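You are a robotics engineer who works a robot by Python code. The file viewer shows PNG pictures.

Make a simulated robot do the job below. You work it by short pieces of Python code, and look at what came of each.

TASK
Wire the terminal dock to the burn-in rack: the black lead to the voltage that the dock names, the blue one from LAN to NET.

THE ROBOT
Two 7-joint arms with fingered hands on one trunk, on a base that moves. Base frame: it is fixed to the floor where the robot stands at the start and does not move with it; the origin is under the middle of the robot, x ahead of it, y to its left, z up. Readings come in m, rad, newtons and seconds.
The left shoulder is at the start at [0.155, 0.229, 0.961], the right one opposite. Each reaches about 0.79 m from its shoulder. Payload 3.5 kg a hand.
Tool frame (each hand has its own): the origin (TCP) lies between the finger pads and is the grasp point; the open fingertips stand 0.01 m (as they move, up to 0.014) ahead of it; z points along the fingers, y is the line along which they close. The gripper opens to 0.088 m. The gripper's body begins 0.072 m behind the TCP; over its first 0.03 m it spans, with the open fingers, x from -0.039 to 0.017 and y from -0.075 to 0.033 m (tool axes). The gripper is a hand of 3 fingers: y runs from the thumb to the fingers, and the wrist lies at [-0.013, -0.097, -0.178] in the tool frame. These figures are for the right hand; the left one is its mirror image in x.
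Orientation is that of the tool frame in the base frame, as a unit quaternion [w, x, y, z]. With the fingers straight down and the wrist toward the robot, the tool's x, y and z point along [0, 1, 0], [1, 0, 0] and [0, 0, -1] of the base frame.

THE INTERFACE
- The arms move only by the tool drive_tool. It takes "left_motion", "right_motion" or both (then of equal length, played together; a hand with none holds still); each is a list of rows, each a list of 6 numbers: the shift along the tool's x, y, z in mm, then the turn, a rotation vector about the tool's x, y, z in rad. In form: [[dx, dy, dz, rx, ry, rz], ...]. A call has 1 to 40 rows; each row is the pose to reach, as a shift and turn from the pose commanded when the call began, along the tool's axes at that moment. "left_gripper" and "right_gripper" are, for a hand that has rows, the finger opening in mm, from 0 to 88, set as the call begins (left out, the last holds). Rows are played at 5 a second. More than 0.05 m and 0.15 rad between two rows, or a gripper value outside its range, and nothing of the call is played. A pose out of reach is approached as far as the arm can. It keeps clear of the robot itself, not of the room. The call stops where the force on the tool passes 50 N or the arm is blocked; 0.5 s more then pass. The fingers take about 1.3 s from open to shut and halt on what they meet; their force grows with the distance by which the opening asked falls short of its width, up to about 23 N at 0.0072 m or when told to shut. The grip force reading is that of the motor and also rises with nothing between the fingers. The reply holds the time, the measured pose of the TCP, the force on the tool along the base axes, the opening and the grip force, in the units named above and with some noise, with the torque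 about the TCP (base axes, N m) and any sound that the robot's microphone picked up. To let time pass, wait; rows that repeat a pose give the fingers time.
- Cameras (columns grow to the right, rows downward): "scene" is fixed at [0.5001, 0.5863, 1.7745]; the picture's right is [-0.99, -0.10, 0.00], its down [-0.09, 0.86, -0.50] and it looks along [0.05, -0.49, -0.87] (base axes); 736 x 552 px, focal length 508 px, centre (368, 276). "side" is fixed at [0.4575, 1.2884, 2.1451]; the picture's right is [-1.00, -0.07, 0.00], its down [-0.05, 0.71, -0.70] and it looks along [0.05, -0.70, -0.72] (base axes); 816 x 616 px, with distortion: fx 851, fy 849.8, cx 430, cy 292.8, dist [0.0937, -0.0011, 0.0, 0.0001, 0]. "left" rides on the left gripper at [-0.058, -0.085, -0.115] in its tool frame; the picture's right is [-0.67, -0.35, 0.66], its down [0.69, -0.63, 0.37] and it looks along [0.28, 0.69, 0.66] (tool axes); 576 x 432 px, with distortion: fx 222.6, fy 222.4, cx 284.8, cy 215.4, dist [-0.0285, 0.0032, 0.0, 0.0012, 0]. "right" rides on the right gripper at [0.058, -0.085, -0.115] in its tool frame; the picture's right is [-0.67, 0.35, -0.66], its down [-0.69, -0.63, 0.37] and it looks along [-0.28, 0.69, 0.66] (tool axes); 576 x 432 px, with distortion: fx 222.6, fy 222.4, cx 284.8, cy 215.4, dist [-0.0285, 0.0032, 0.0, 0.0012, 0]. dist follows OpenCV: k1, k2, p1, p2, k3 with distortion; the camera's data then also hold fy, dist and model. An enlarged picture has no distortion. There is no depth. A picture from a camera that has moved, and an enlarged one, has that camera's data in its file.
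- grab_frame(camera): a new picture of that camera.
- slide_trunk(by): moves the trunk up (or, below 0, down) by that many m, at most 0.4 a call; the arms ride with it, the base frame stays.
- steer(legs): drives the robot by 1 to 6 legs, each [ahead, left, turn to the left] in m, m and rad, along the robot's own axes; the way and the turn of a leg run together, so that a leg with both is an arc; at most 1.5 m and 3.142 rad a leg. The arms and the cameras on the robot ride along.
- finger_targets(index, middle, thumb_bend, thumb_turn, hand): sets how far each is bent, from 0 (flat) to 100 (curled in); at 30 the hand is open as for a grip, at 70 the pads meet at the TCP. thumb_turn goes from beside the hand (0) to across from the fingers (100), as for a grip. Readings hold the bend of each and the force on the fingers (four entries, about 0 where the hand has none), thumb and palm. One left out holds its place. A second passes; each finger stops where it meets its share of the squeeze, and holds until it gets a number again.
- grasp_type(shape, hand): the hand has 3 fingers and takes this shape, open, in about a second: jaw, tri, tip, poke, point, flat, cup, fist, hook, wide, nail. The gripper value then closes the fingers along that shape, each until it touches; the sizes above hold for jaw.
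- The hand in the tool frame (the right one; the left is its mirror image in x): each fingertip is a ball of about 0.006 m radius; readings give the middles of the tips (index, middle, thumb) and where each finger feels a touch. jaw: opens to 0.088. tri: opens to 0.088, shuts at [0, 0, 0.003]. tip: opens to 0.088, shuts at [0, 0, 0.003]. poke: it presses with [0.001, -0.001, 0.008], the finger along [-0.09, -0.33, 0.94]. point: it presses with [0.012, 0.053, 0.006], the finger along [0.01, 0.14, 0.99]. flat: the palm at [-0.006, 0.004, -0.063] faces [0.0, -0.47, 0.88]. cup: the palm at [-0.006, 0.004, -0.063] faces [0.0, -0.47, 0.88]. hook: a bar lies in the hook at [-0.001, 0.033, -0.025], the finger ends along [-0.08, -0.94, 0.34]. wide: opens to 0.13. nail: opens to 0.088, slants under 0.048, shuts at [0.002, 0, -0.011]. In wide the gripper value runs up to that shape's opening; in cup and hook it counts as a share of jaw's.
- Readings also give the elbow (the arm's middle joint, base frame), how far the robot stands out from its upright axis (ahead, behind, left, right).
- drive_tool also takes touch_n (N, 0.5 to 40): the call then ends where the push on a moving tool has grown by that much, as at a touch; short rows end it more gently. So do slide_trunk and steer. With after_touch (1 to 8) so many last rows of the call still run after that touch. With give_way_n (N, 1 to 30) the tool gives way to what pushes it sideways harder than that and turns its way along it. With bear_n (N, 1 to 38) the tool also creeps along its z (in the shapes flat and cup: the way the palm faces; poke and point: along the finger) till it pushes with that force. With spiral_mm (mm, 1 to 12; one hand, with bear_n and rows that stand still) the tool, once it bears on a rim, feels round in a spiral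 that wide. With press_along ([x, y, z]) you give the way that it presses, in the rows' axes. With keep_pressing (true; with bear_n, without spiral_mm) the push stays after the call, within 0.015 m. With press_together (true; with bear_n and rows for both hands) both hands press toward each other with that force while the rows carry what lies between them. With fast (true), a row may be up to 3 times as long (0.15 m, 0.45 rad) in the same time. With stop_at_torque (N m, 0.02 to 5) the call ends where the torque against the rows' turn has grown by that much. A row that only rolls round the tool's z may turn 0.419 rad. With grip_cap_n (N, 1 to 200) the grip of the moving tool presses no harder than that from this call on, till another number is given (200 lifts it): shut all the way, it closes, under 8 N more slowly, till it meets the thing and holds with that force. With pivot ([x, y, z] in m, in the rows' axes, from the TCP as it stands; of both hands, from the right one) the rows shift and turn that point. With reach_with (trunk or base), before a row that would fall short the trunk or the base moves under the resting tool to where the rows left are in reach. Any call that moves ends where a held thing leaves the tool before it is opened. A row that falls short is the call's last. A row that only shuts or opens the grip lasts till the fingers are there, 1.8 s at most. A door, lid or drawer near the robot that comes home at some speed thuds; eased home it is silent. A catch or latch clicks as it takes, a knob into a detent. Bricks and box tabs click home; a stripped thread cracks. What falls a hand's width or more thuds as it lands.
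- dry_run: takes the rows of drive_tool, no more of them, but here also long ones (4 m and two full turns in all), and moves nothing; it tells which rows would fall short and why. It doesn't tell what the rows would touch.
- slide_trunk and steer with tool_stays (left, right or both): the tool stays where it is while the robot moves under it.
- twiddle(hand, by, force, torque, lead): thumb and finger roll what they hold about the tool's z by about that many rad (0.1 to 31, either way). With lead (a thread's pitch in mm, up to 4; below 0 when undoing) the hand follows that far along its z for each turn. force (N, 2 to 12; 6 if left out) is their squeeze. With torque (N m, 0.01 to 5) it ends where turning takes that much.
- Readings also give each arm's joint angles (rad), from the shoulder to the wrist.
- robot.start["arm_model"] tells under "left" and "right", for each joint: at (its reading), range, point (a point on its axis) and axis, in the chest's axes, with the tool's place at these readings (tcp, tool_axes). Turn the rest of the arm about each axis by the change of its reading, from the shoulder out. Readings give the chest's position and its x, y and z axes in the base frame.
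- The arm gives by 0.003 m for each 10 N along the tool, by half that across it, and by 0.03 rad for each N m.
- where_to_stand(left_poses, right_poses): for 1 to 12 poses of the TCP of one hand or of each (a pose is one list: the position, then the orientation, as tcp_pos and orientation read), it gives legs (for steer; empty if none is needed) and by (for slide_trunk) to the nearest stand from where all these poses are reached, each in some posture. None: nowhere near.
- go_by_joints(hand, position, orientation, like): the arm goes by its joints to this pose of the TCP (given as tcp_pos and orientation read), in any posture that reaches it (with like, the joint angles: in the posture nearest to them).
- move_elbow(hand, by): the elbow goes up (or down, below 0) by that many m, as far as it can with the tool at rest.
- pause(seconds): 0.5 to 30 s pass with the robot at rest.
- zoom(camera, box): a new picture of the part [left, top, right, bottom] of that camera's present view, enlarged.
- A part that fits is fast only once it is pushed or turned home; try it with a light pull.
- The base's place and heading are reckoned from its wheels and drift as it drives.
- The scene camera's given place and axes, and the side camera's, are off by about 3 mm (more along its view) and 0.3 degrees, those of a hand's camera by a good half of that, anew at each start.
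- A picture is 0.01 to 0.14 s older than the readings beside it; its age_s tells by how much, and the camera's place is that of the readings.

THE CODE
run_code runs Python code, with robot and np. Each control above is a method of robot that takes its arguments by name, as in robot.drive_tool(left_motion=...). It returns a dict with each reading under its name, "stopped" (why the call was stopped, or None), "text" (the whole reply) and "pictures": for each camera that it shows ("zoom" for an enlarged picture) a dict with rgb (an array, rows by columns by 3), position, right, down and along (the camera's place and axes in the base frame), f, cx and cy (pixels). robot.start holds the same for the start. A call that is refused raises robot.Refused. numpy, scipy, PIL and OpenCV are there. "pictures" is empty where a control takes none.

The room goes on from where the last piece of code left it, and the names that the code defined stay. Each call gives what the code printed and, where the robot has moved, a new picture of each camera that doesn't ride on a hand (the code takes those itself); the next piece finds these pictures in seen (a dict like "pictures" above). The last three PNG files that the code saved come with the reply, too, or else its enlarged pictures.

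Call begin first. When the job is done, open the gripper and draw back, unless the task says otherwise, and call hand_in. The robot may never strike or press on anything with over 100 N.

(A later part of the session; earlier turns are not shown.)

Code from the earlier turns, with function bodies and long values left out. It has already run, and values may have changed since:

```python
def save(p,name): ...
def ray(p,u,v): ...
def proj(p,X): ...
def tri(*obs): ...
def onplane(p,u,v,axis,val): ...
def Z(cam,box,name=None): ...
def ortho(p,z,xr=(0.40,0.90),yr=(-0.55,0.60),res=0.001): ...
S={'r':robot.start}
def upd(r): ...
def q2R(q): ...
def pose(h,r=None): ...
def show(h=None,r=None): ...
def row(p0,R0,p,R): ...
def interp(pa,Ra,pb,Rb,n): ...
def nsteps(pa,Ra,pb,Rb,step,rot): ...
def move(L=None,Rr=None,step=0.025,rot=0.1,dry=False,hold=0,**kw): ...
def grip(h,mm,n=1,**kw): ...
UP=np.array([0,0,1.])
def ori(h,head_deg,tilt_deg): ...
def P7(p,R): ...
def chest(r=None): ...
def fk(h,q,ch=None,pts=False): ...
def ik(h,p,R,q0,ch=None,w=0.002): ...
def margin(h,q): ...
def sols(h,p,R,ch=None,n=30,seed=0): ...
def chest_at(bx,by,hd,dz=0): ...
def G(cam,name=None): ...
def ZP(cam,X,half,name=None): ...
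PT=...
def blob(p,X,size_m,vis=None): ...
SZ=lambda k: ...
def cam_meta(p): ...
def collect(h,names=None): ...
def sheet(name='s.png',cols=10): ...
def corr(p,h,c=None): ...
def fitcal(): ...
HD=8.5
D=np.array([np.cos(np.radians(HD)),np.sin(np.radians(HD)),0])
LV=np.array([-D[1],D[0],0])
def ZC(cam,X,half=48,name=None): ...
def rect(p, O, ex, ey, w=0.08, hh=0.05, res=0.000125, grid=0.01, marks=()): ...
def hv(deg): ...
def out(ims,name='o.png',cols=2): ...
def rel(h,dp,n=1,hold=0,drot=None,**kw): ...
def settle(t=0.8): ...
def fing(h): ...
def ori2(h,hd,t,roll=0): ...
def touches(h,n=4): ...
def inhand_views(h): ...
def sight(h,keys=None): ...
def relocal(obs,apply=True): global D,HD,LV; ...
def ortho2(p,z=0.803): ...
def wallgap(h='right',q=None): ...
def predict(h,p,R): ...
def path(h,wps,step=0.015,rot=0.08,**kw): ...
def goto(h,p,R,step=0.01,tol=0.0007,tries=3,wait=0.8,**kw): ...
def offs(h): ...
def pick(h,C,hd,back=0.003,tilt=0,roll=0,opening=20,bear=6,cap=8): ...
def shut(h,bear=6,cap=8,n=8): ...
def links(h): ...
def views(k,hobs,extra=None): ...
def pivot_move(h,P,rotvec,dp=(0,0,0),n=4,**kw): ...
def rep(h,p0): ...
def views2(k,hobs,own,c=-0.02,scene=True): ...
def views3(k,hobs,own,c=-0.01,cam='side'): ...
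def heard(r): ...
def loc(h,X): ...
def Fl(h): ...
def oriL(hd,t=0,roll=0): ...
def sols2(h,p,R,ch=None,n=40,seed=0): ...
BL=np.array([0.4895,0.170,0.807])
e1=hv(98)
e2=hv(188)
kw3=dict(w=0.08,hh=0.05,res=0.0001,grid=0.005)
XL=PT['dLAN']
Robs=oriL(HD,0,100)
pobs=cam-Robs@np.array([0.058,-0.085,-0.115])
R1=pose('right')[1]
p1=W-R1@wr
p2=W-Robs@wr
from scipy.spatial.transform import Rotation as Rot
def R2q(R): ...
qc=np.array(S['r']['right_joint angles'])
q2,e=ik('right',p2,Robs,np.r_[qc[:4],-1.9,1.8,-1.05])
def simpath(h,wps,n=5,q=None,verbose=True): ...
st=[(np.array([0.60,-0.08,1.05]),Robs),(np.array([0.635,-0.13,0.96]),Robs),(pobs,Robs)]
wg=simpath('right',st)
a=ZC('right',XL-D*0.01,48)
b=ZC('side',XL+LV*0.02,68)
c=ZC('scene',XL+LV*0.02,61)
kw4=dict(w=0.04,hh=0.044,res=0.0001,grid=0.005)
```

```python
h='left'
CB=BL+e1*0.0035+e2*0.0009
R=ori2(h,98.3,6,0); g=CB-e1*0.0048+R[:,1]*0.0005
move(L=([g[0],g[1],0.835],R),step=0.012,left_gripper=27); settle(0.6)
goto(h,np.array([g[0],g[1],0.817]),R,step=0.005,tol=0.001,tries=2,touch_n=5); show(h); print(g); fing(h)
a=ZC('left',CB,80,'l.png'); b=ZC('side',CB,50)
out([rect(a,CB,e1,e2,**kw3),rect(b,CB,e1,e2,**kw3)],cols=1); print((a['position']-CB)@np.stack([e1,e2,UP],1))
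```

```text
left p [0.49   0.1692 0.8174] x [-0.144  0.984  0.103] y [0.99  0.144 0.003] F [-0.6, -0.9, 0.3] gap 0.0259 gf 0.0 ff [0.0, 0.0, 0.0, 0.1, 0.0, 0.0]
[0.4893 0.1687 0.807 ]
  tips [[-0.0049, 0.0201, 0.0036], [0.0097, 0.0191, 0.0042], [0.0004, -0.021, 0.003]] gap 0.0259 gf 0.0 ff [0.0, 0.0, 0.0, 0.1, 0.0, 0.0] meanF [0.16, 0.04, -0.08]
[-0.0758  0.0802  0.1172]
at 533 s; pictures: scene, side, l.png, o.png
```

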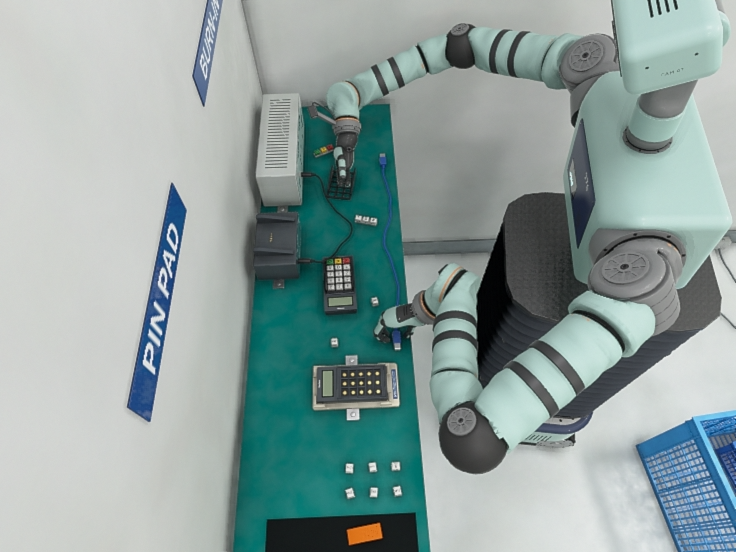

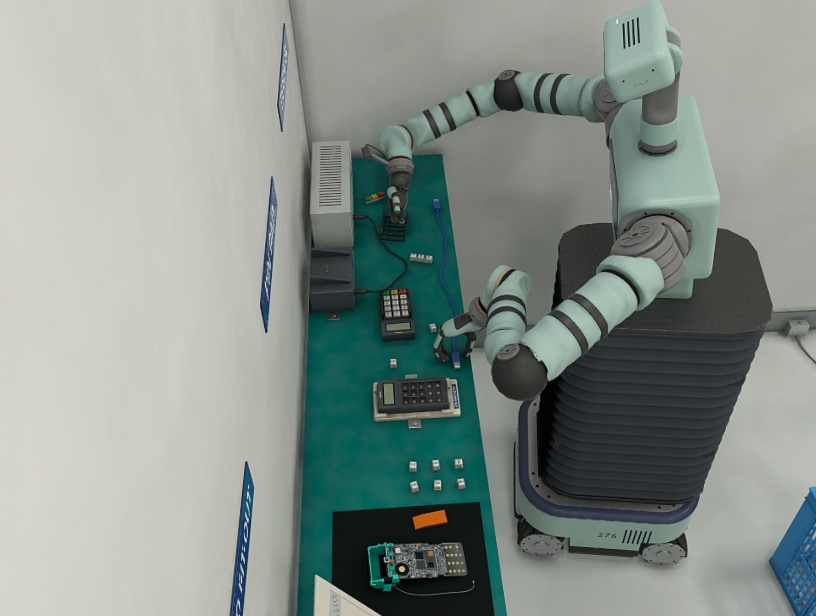

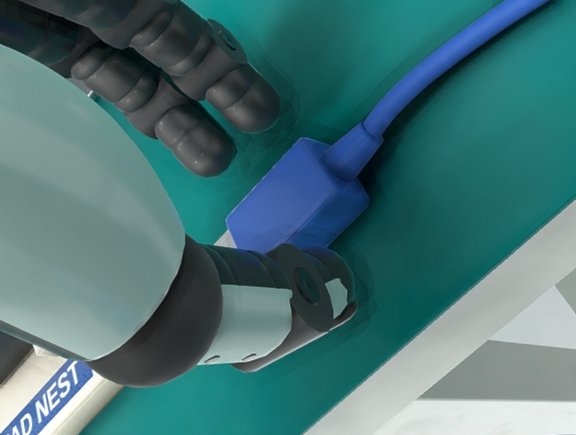

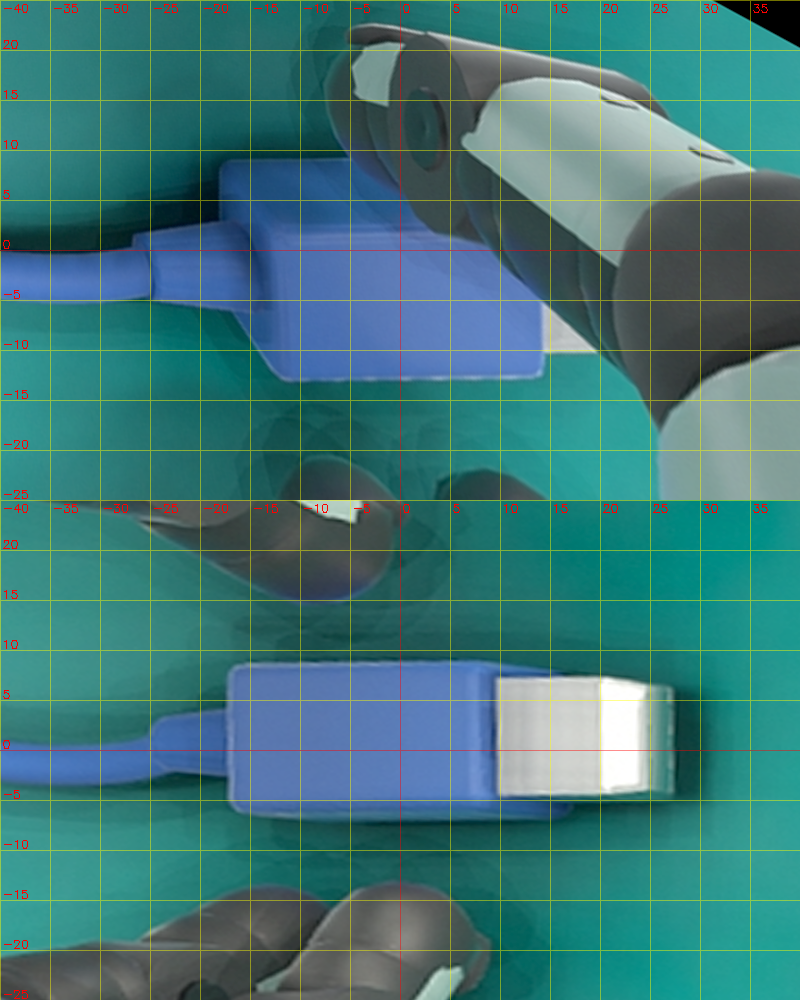

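```python
h='left'
pc=pose(h)[0]
goto(h,np.r_[(pc-e1*0.0023)[:2],0.8145],R,step=0.003,tol=0.0007,tries=2,touch_n=5); show(h); print((pose(h)[0]-CB)@np.stack([e1,e2,UP],1))
r=upd(robot.drive_tool(left_motion=[[0]*6]*8,bear_n=4)); print(r['stopped']); show(h); fing(h); print((pose(h)[0]-CB)@np.stack([e1,e2,UP],1))
b0=ZC('side',CB,50)
shut(h,bear=3,cap=10,n=7); t_grip=S['r']['time']; print((pose(h)[0]-CB)@np.stack([e1,e2,UP],1))
a=ZC('left',CB,80,'l.png'); b=ZC('side',CB,50)
out([rect(b0,CB,e1,e2,**kw3),rect(a,CB,e1,e2,**kw3),rect(b,CB,e1,e2,**kw3)],cols=1)
```

```text
left p [0.4903 0.1665 0.8141] x [-0.143  0.983  0.112] y [ 0.99   0.144 -0.005] F [0.1, -0.3, 0.2] gap 0.0259 gf 0.1 ff [0.0, 0.1, 0.0, 0.0, 0.0, 0.0]
[-0.0071 -0.0012  0.0071]
None
left p [0.4899 0.1669 0.8114] x [-0.144  0.983  0.113] y [ 0.989  0.145 -0.   ] F [0.4, 1.9, 3.7] gap 0.027 gf 0.2 ff [4.1, 0.1, 0.0, 0.0, 0.1, 0.0]
  tips [[-0.0054, 0.0189, 0.0028], [0.0097, 0.0191, 0.0042], [-0.001, -0.0205, 0.0032]] gap 0.027 gf 0.2 ff [4.1, 0.1, 0.0, 0.0, 0.1, 0.0] meanF [0.14, -0.03, 2.6]
[-0.0066 -0.0009  0.0044]
None
left p [0.4895 0.1667 0.8116] x [-0.143  0.983  0.113] y [ 0.99   0.144 -0.003] F [-0.3, 1.0, 4.1] gap 0.0076 gf 10.0 ff [8.6, 4.3, 0.1, 0.0, 10.6, 0.0]
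  tips [[-0.0049, 0.0096, 0.0024], [0.0089, 0.0094, 0.0034], [-0.0001, -0.0133, 0.0028]] gap 0.0076 gf 10.0 ff [8.6, 4.3, 0.1, 0.0, 10.6, 0.0] meanF [0.19, 0.1, 2.78]
   [[-1.5, -1.5, 2.4], [0.2, -4.4, 0.1], [0.2, 4.2, -0.1]] gf 10.0 [8.6, 4.3, 0.1, 0.0, 10.6, 0.0]
[-0.0068 -0.0004  0.0046]
at 539 s; pictures: scene, side, l.png, o.png
```

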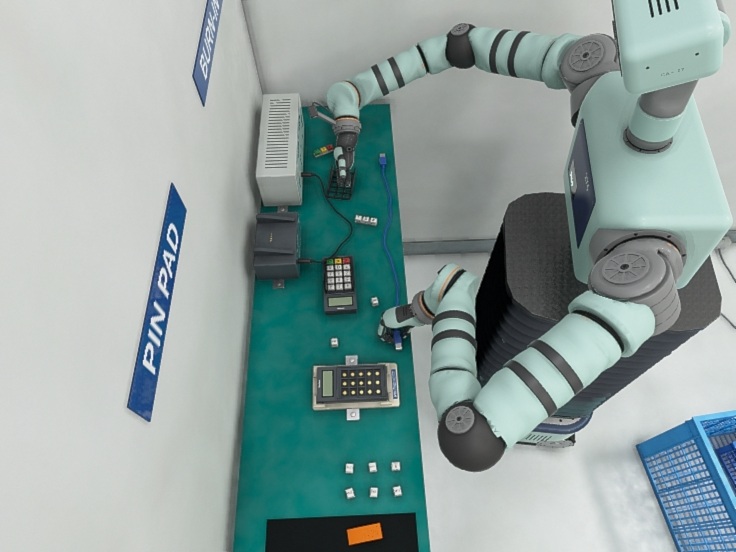

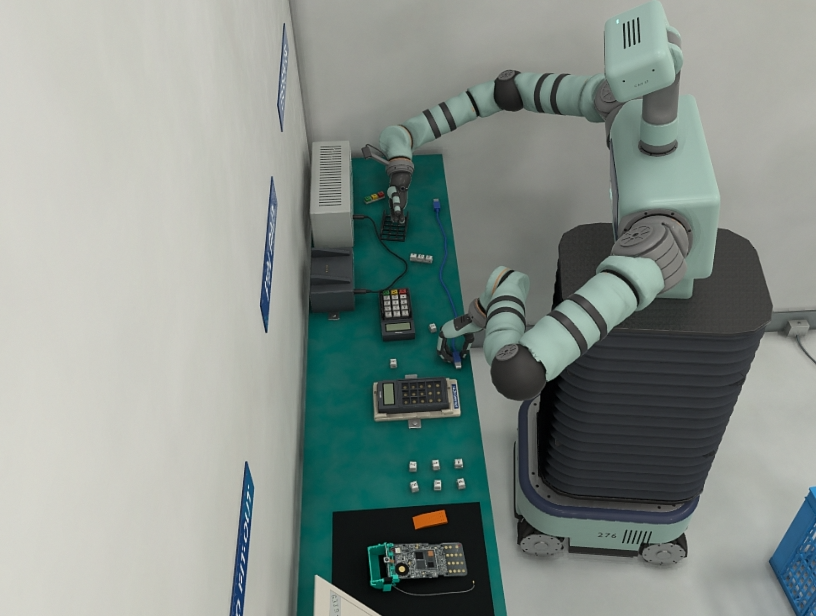

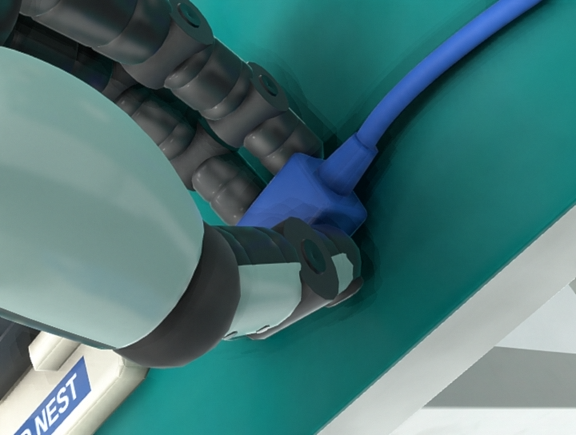

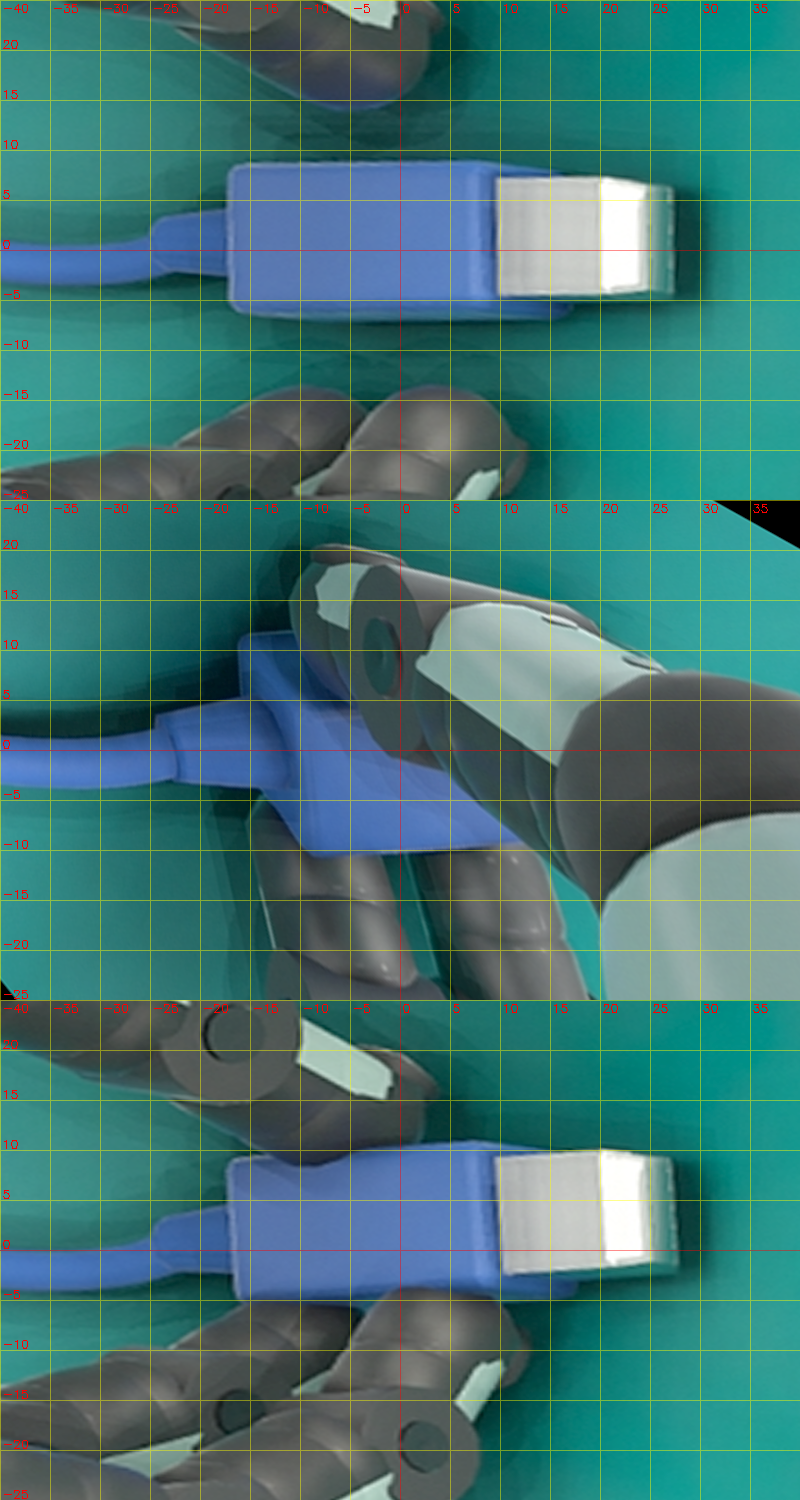

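```python
h='left'
rel(h,UP*0.014-e1*0.003,2); offs(h)
grip(h,0,1,grip_cap_n=16); offs(h); fing(h)
ff=S['r'][h+'_finger forces']
if ff[0]>2 and ff[1]>1.5 and ff[4]>5:
    path(h,[([0.497,0.12,0.88],ori2(h,92,6)),([0.505,0.03,0.975],ori2(h,62,6)),([0.535,-0.02,0.985],ori2(h,28,6))],step=0.016,rot=0.11)
    show(h); offs(h); links(h)
G('left','l.png'); G('right','r.png')
```

```text
[[-1.9, -3.5, 0.8], [-0.3, -3.8, -0.1], [0.1, 4.6, 0.0]] gf 10.3 [5.9, 4.2, 0.0, 0.0, 10.1, 0.1]
   [[-0.5, -3.0, -0.1], [0.2, -3.1, -0.1], [-0.4, 4.0, 0.5]] gf 16.2 [8.7, 7.5, 0.0, 0.0, 16.3, 0.0]
  tips [[-0.005, 0.0087, 0.0032], [0.0081, 0.0091, 0.0037], [-0.0001, -0.0133, 0.0028]] gap 0.0082 gf 16.2 ff [8.7, 7.5, 0.0, 0.0, 16.3, 0.0] meanF [0.29, 0.24, 0.04]
left p [ 0.5347 -0.0204  0.9858] x [0.877 0.469 0.104] y [ 0.472 -0.882  0.003] F [-0.4, 0.3, 0.8] gap 0.0062 gf 16.2 ff [9.3, 6.5, 0.0, 0.0, 15.9, 0.0]
   [[-1.4, -3.1, 0.6], [-0.9, -4.7, 0.6], [1.2, 5.0, -0.2]] gf 16.2 [9.3, 6.5, 0.0, 0.0, 15.9, 0.0]
left q [ 1.44  0.83 -1.08  2.08  1.55 -1.35  0.86] elbow [0.4375, 0.3481, 1.1328] fore [0.47  0.258 1.143] wrist [0.478 0.065 1.166] wallgap 0.528
at 545 s; pictures: scene, side, l.png, r.png
```

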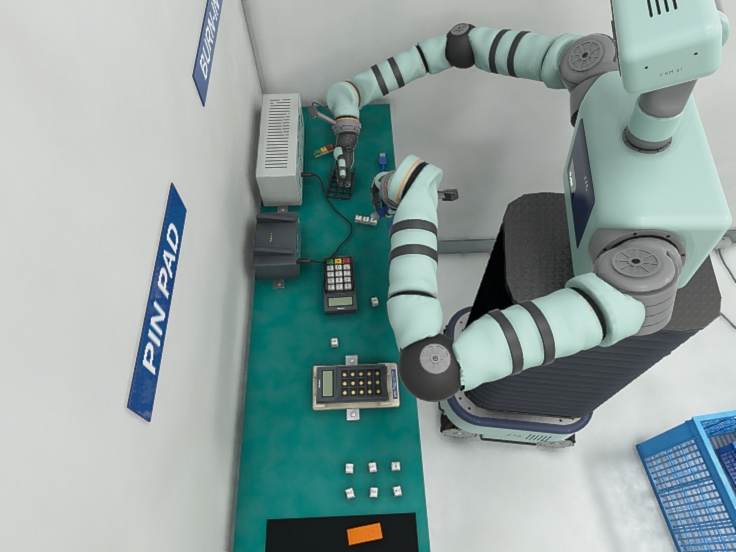

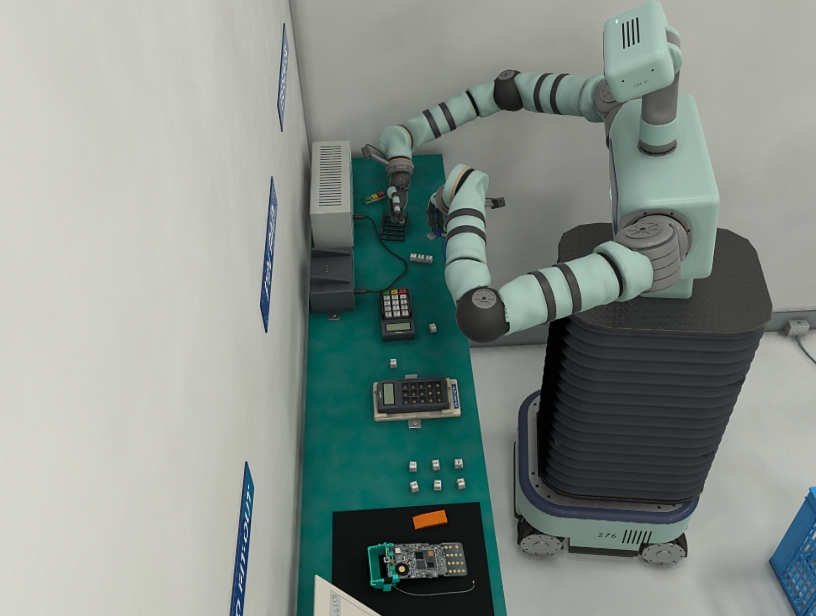

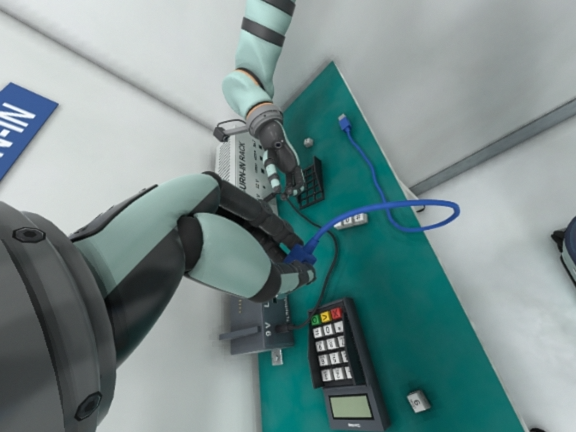

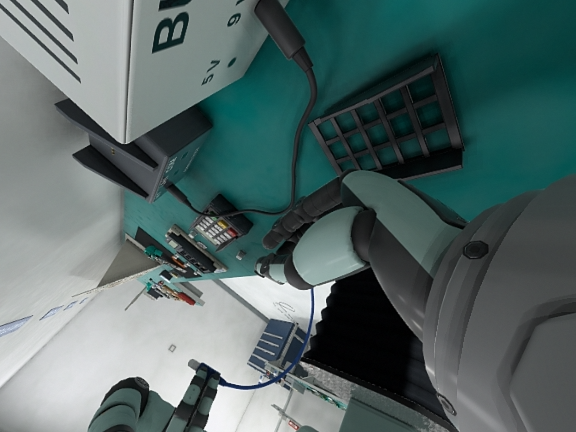

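```python
h='left'
Rb=ori2(h,HD-3,6)
pb=XL-D*0.037-LV*0.0025+UP*0.0056
path(h,[([0.60,-0.03,0.935],ori2(h,12,6)),(pb-D*0.015+UP*0.035,Rb)],step=0.016,rot=0.1); offs(h)
goto(h,pb,Rb,step=0.008,tol=0.001,tries=1,touch_n=5); show(h); offs(h); print(loc(h,XL))
def vb(X,hobs,own,c=-0.015,cam='side'):
    a2=ZC(hobs,X+D*c,48); a3=ZC(cam,X+D*c,68 if cam=='side' else 61); a1=ZC(own,X+D*(c-0.015),60)
    kw=dict(w=0.07,hh=0.036,res=0.00007,grid=0.005)
    out([rect(a2,X+D*c,D,UP,**kw),rect(a3,X+D*c,D,LV,**kw),rect(a1,X+D*(c-0.01),D,LV,**kw)],cols=1)
    for a in(a2,a3,a1): print((a['position']-X)@np.stack([D,LV,UP],1))
vb(XL,'right','left')
```

```text
[[0.0, -3.3, 0.7], [0.3, -3.1, -0.2], [0.2, 3.1, -0.9]] gf 16.4 [8.6, 8.0, 0.1, 0.0, 16.5, 0.0]
left p [ 0.6864 -0.0276  0.8409] x [0.99  0.093 0.104] y [ 0.094 -0.996 -0.003] F [0.9, 0.1, -1.0] gap 0.0063 gf 16.7 ff [7.6, 9.4, 0.0, 0.1, 17.1, 0.0]
   [[0.0, -3.5, -0.6], [-0.4, -4.1, 0.4], [-0.7, 4.0, -0.3]] gf 16.7 [7.6, 9.4, 0.0, 0.1, 17.1, 0.0]
[-37.5  -3.9   4. ]
[-0.0483 -0.2631  0.1219]
[-0.0716  1.3314  1.3082]
[-0.1019  0.0819  0.1123]
at 551 s; pictures: scene, side, o.png
```

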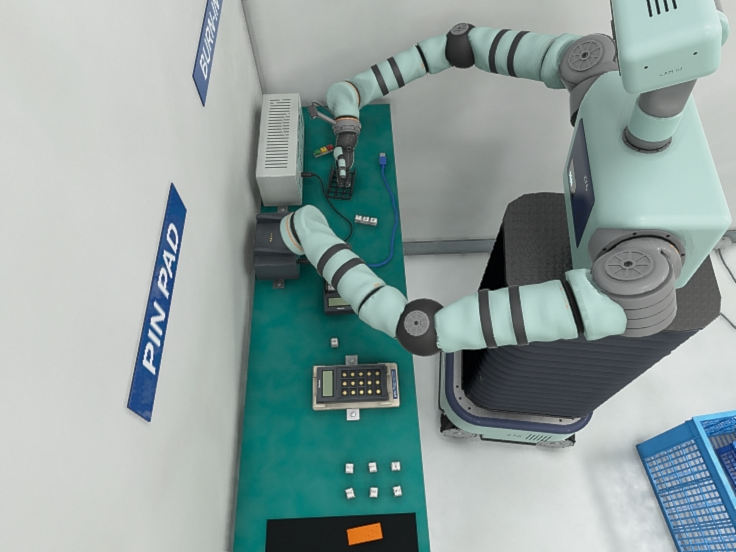

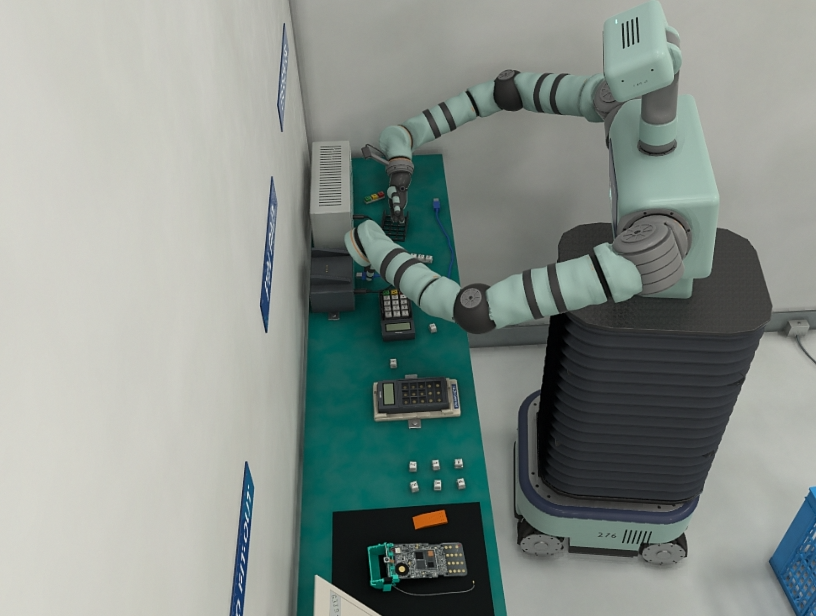

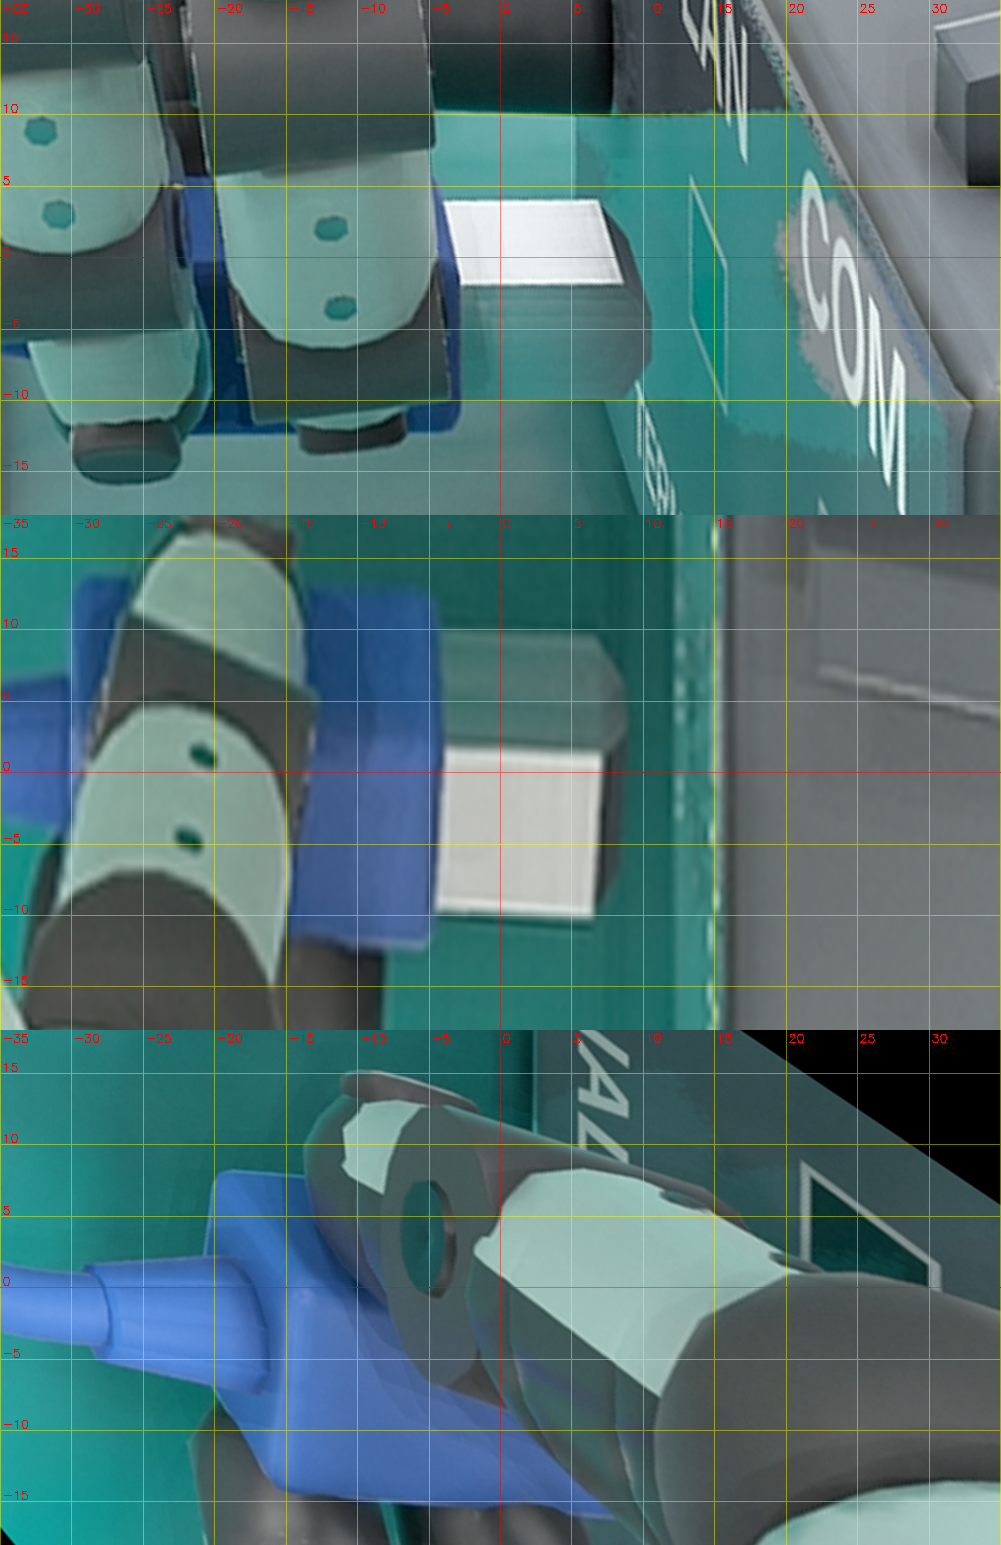

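```python
h='left'
tip=XL-D*0.0055-LV*0.0025
pivot_move(h,tip,UP*np.radians(1.8),dp=LV*0.0025-UP*0.0008+D*0.002,n=2); settle(0.8)
print(loc(h,XL),Fl(h)); offs(h)
vb(XL,'right','left')
```

```text
[-34.7  -1.7   2.9] [-0.3  0.2 -0.2]
   [[-0.1, -2.5, -0.1], [-0.7, -3.2, -0.1], [0.1, 4.5, -0.1]] gf 15.4 [8.6, 7.7, 0.0, 0.0, 16.5, 0.1]
[-0.0483 -0.2631  0.1219]
[-0.0716  1.3314  1.3082]
[-0.1026  0.0807  0.1121]
at 552 s; pictures: scene, side, o.png
```

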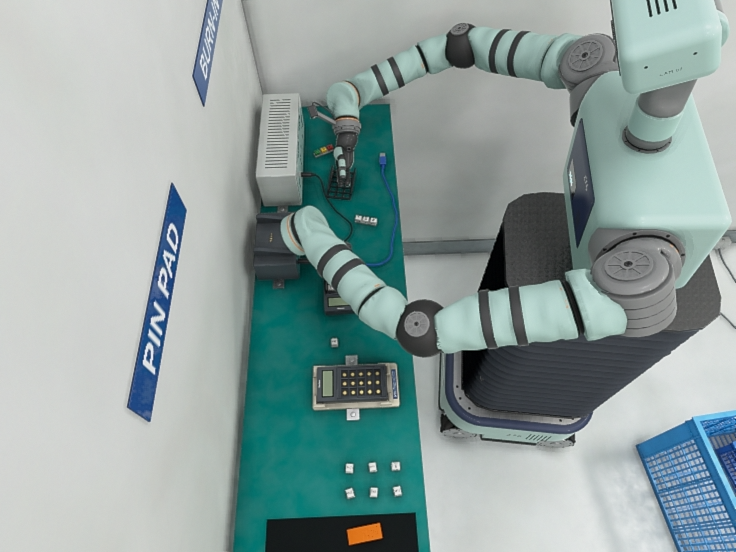

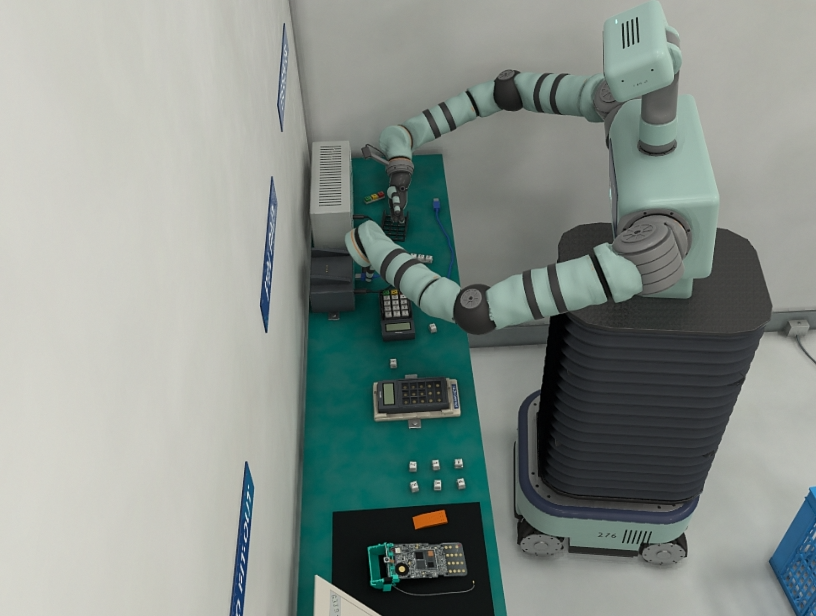

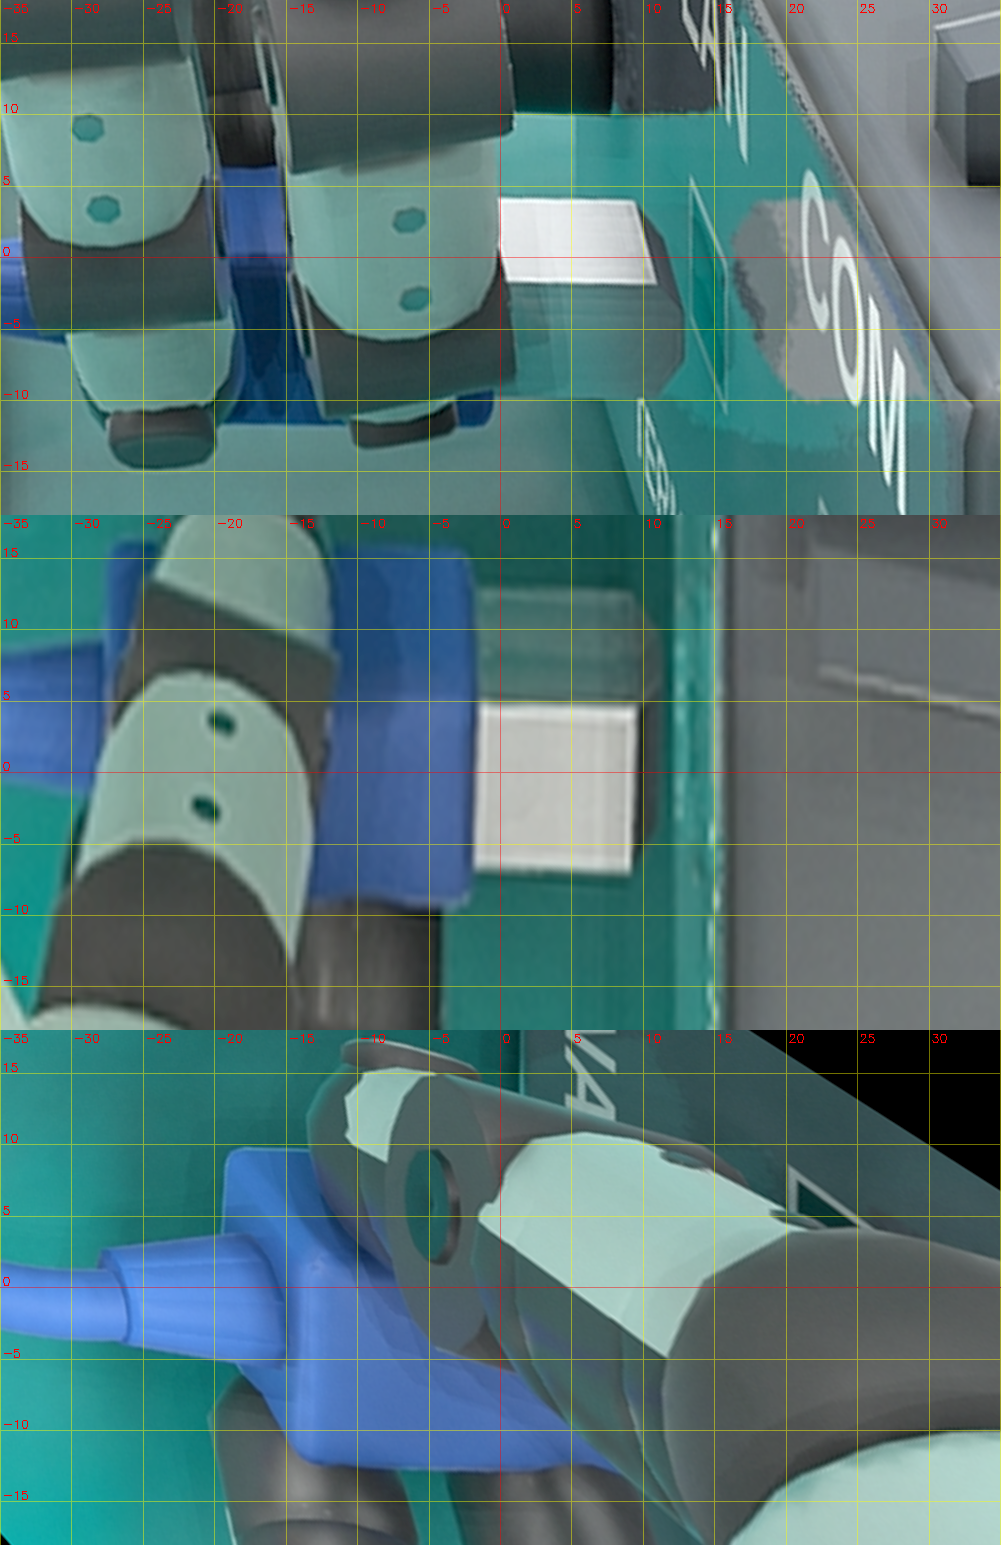

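```python
h='left'
r=rel(h,D*0.016+LV*0.0004+UP*0.0002,8,touch_n=7); print(heard(r),loc(h,XL),Fl(h)); fing(h); offs(h)
vb(XL,'right','left')
```

```text
STOPPED: stopped in row 8 (left hand): the force on the tool changed by as much as was asked; the c
[] [-22.4  -1.    5.2] [-2.5 -0.9 -0.2]
  tips [[-0.0053, 0.0087, 0.0041], [0.0082, 0.0084, 0.0038], [-0.0009, -0.0135, 0.0036]] gap 0.0069 gf 16.3 ff [8.9, 8.3, 0.0, 0.1, 16.2, 0.0] meanF None
   [[-0.3, -2.6, 0.4], [-0.2, -2.2, -0.4], [0.8, 4.3, -0.5]] gf 16.3 [8.9, 8.3, 0.0, 0.1, 16.2, 0.0]
[-0.0486 -0.2631  0.1225]
[-0.0716  1.3314  1.3082]
[-0.09    0.0811  0.112 ]
at 555 s; pictures: scene, side, o.png
```

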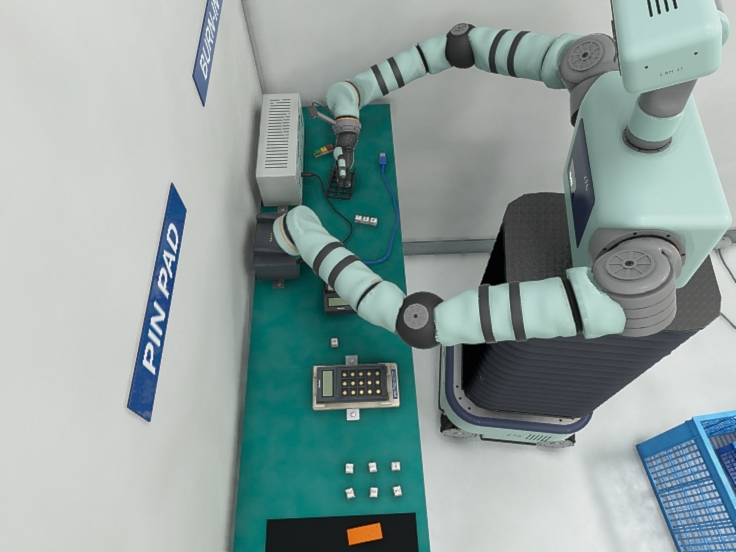

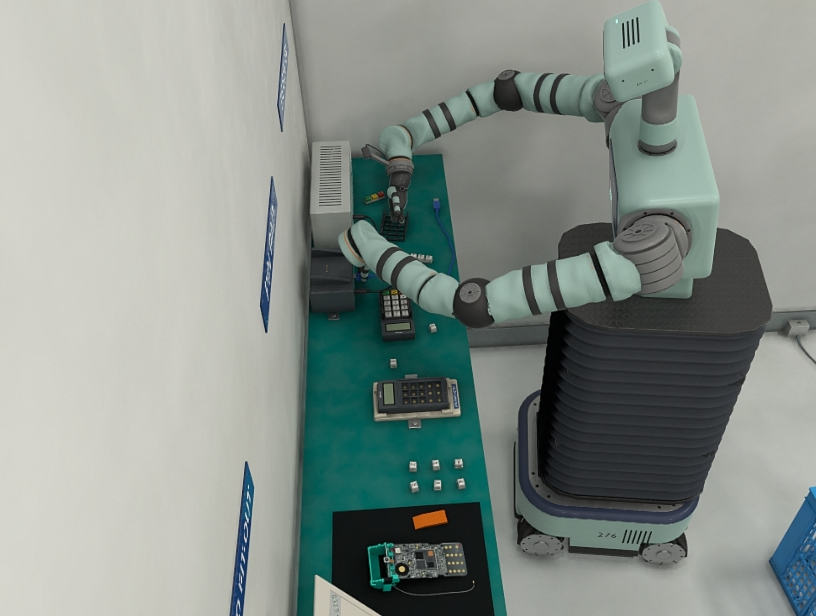

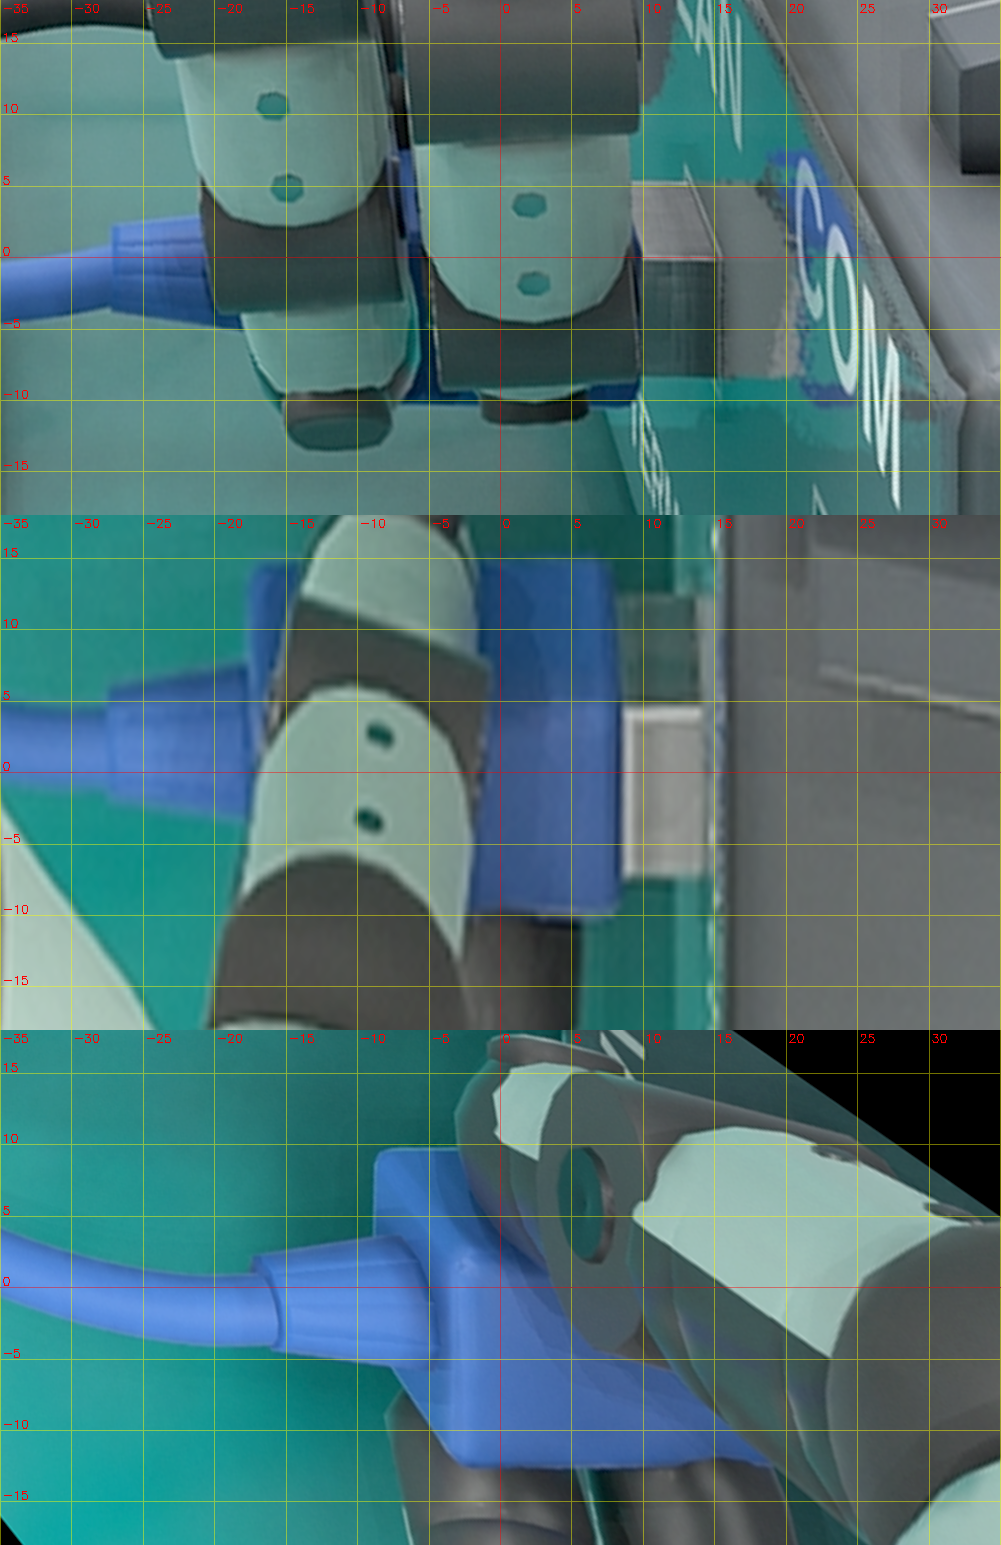

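```python
h='left'
grip(h,0,1,grip_cap_n=200); offs(h)
ff=S['r'][h+'_finger forces']
if ff[0]>3 and ff[1]>2 and ff[4]>6:
    r=rel(h,D*0.011+LV*0.001-UP*0.0008,4,touch_n=20); print(heard(r),loc(h,XL),Fl(h)); fing(h); offs(h)
vb(XL,'right','left')
```

```text
[[-0.7, -4.4, -0.4], [-1.5, -2.4, 1.0], [1.1, 1.9, -0.4]] gf 23.8 [13.5, 11.3, 0.0, 0.1, 20.5, 0.2]
[] [-15.9  -2.8   5. ] [-11.8  -4.1   3.2]
  tips [[-0.0046, 0.0098, 0.0038], [0.01, 0.0093, 0.0028], [-0.0047, -0.01, 0.0024]] gap 0.0068 gf 23.9 ff [15.6, 10.5, 0.0, 0.0, 22.4, 0.0] meanF None
   [[-0.1, -3.1, 0.3], [-2.0, -2.9, 0.2], [-0.3, 1.8, -0.1]] gf 23.9 [15.6, 10.5, 0.0, 0.0, 22.4, 0.0]
[-0.0499 -0.2636  0.1226]
[-0.0716  1.3314  1.3082]
[-0.0815  0.081   0.111 ]
at 557 s; pictures: scene, side, o.png
```

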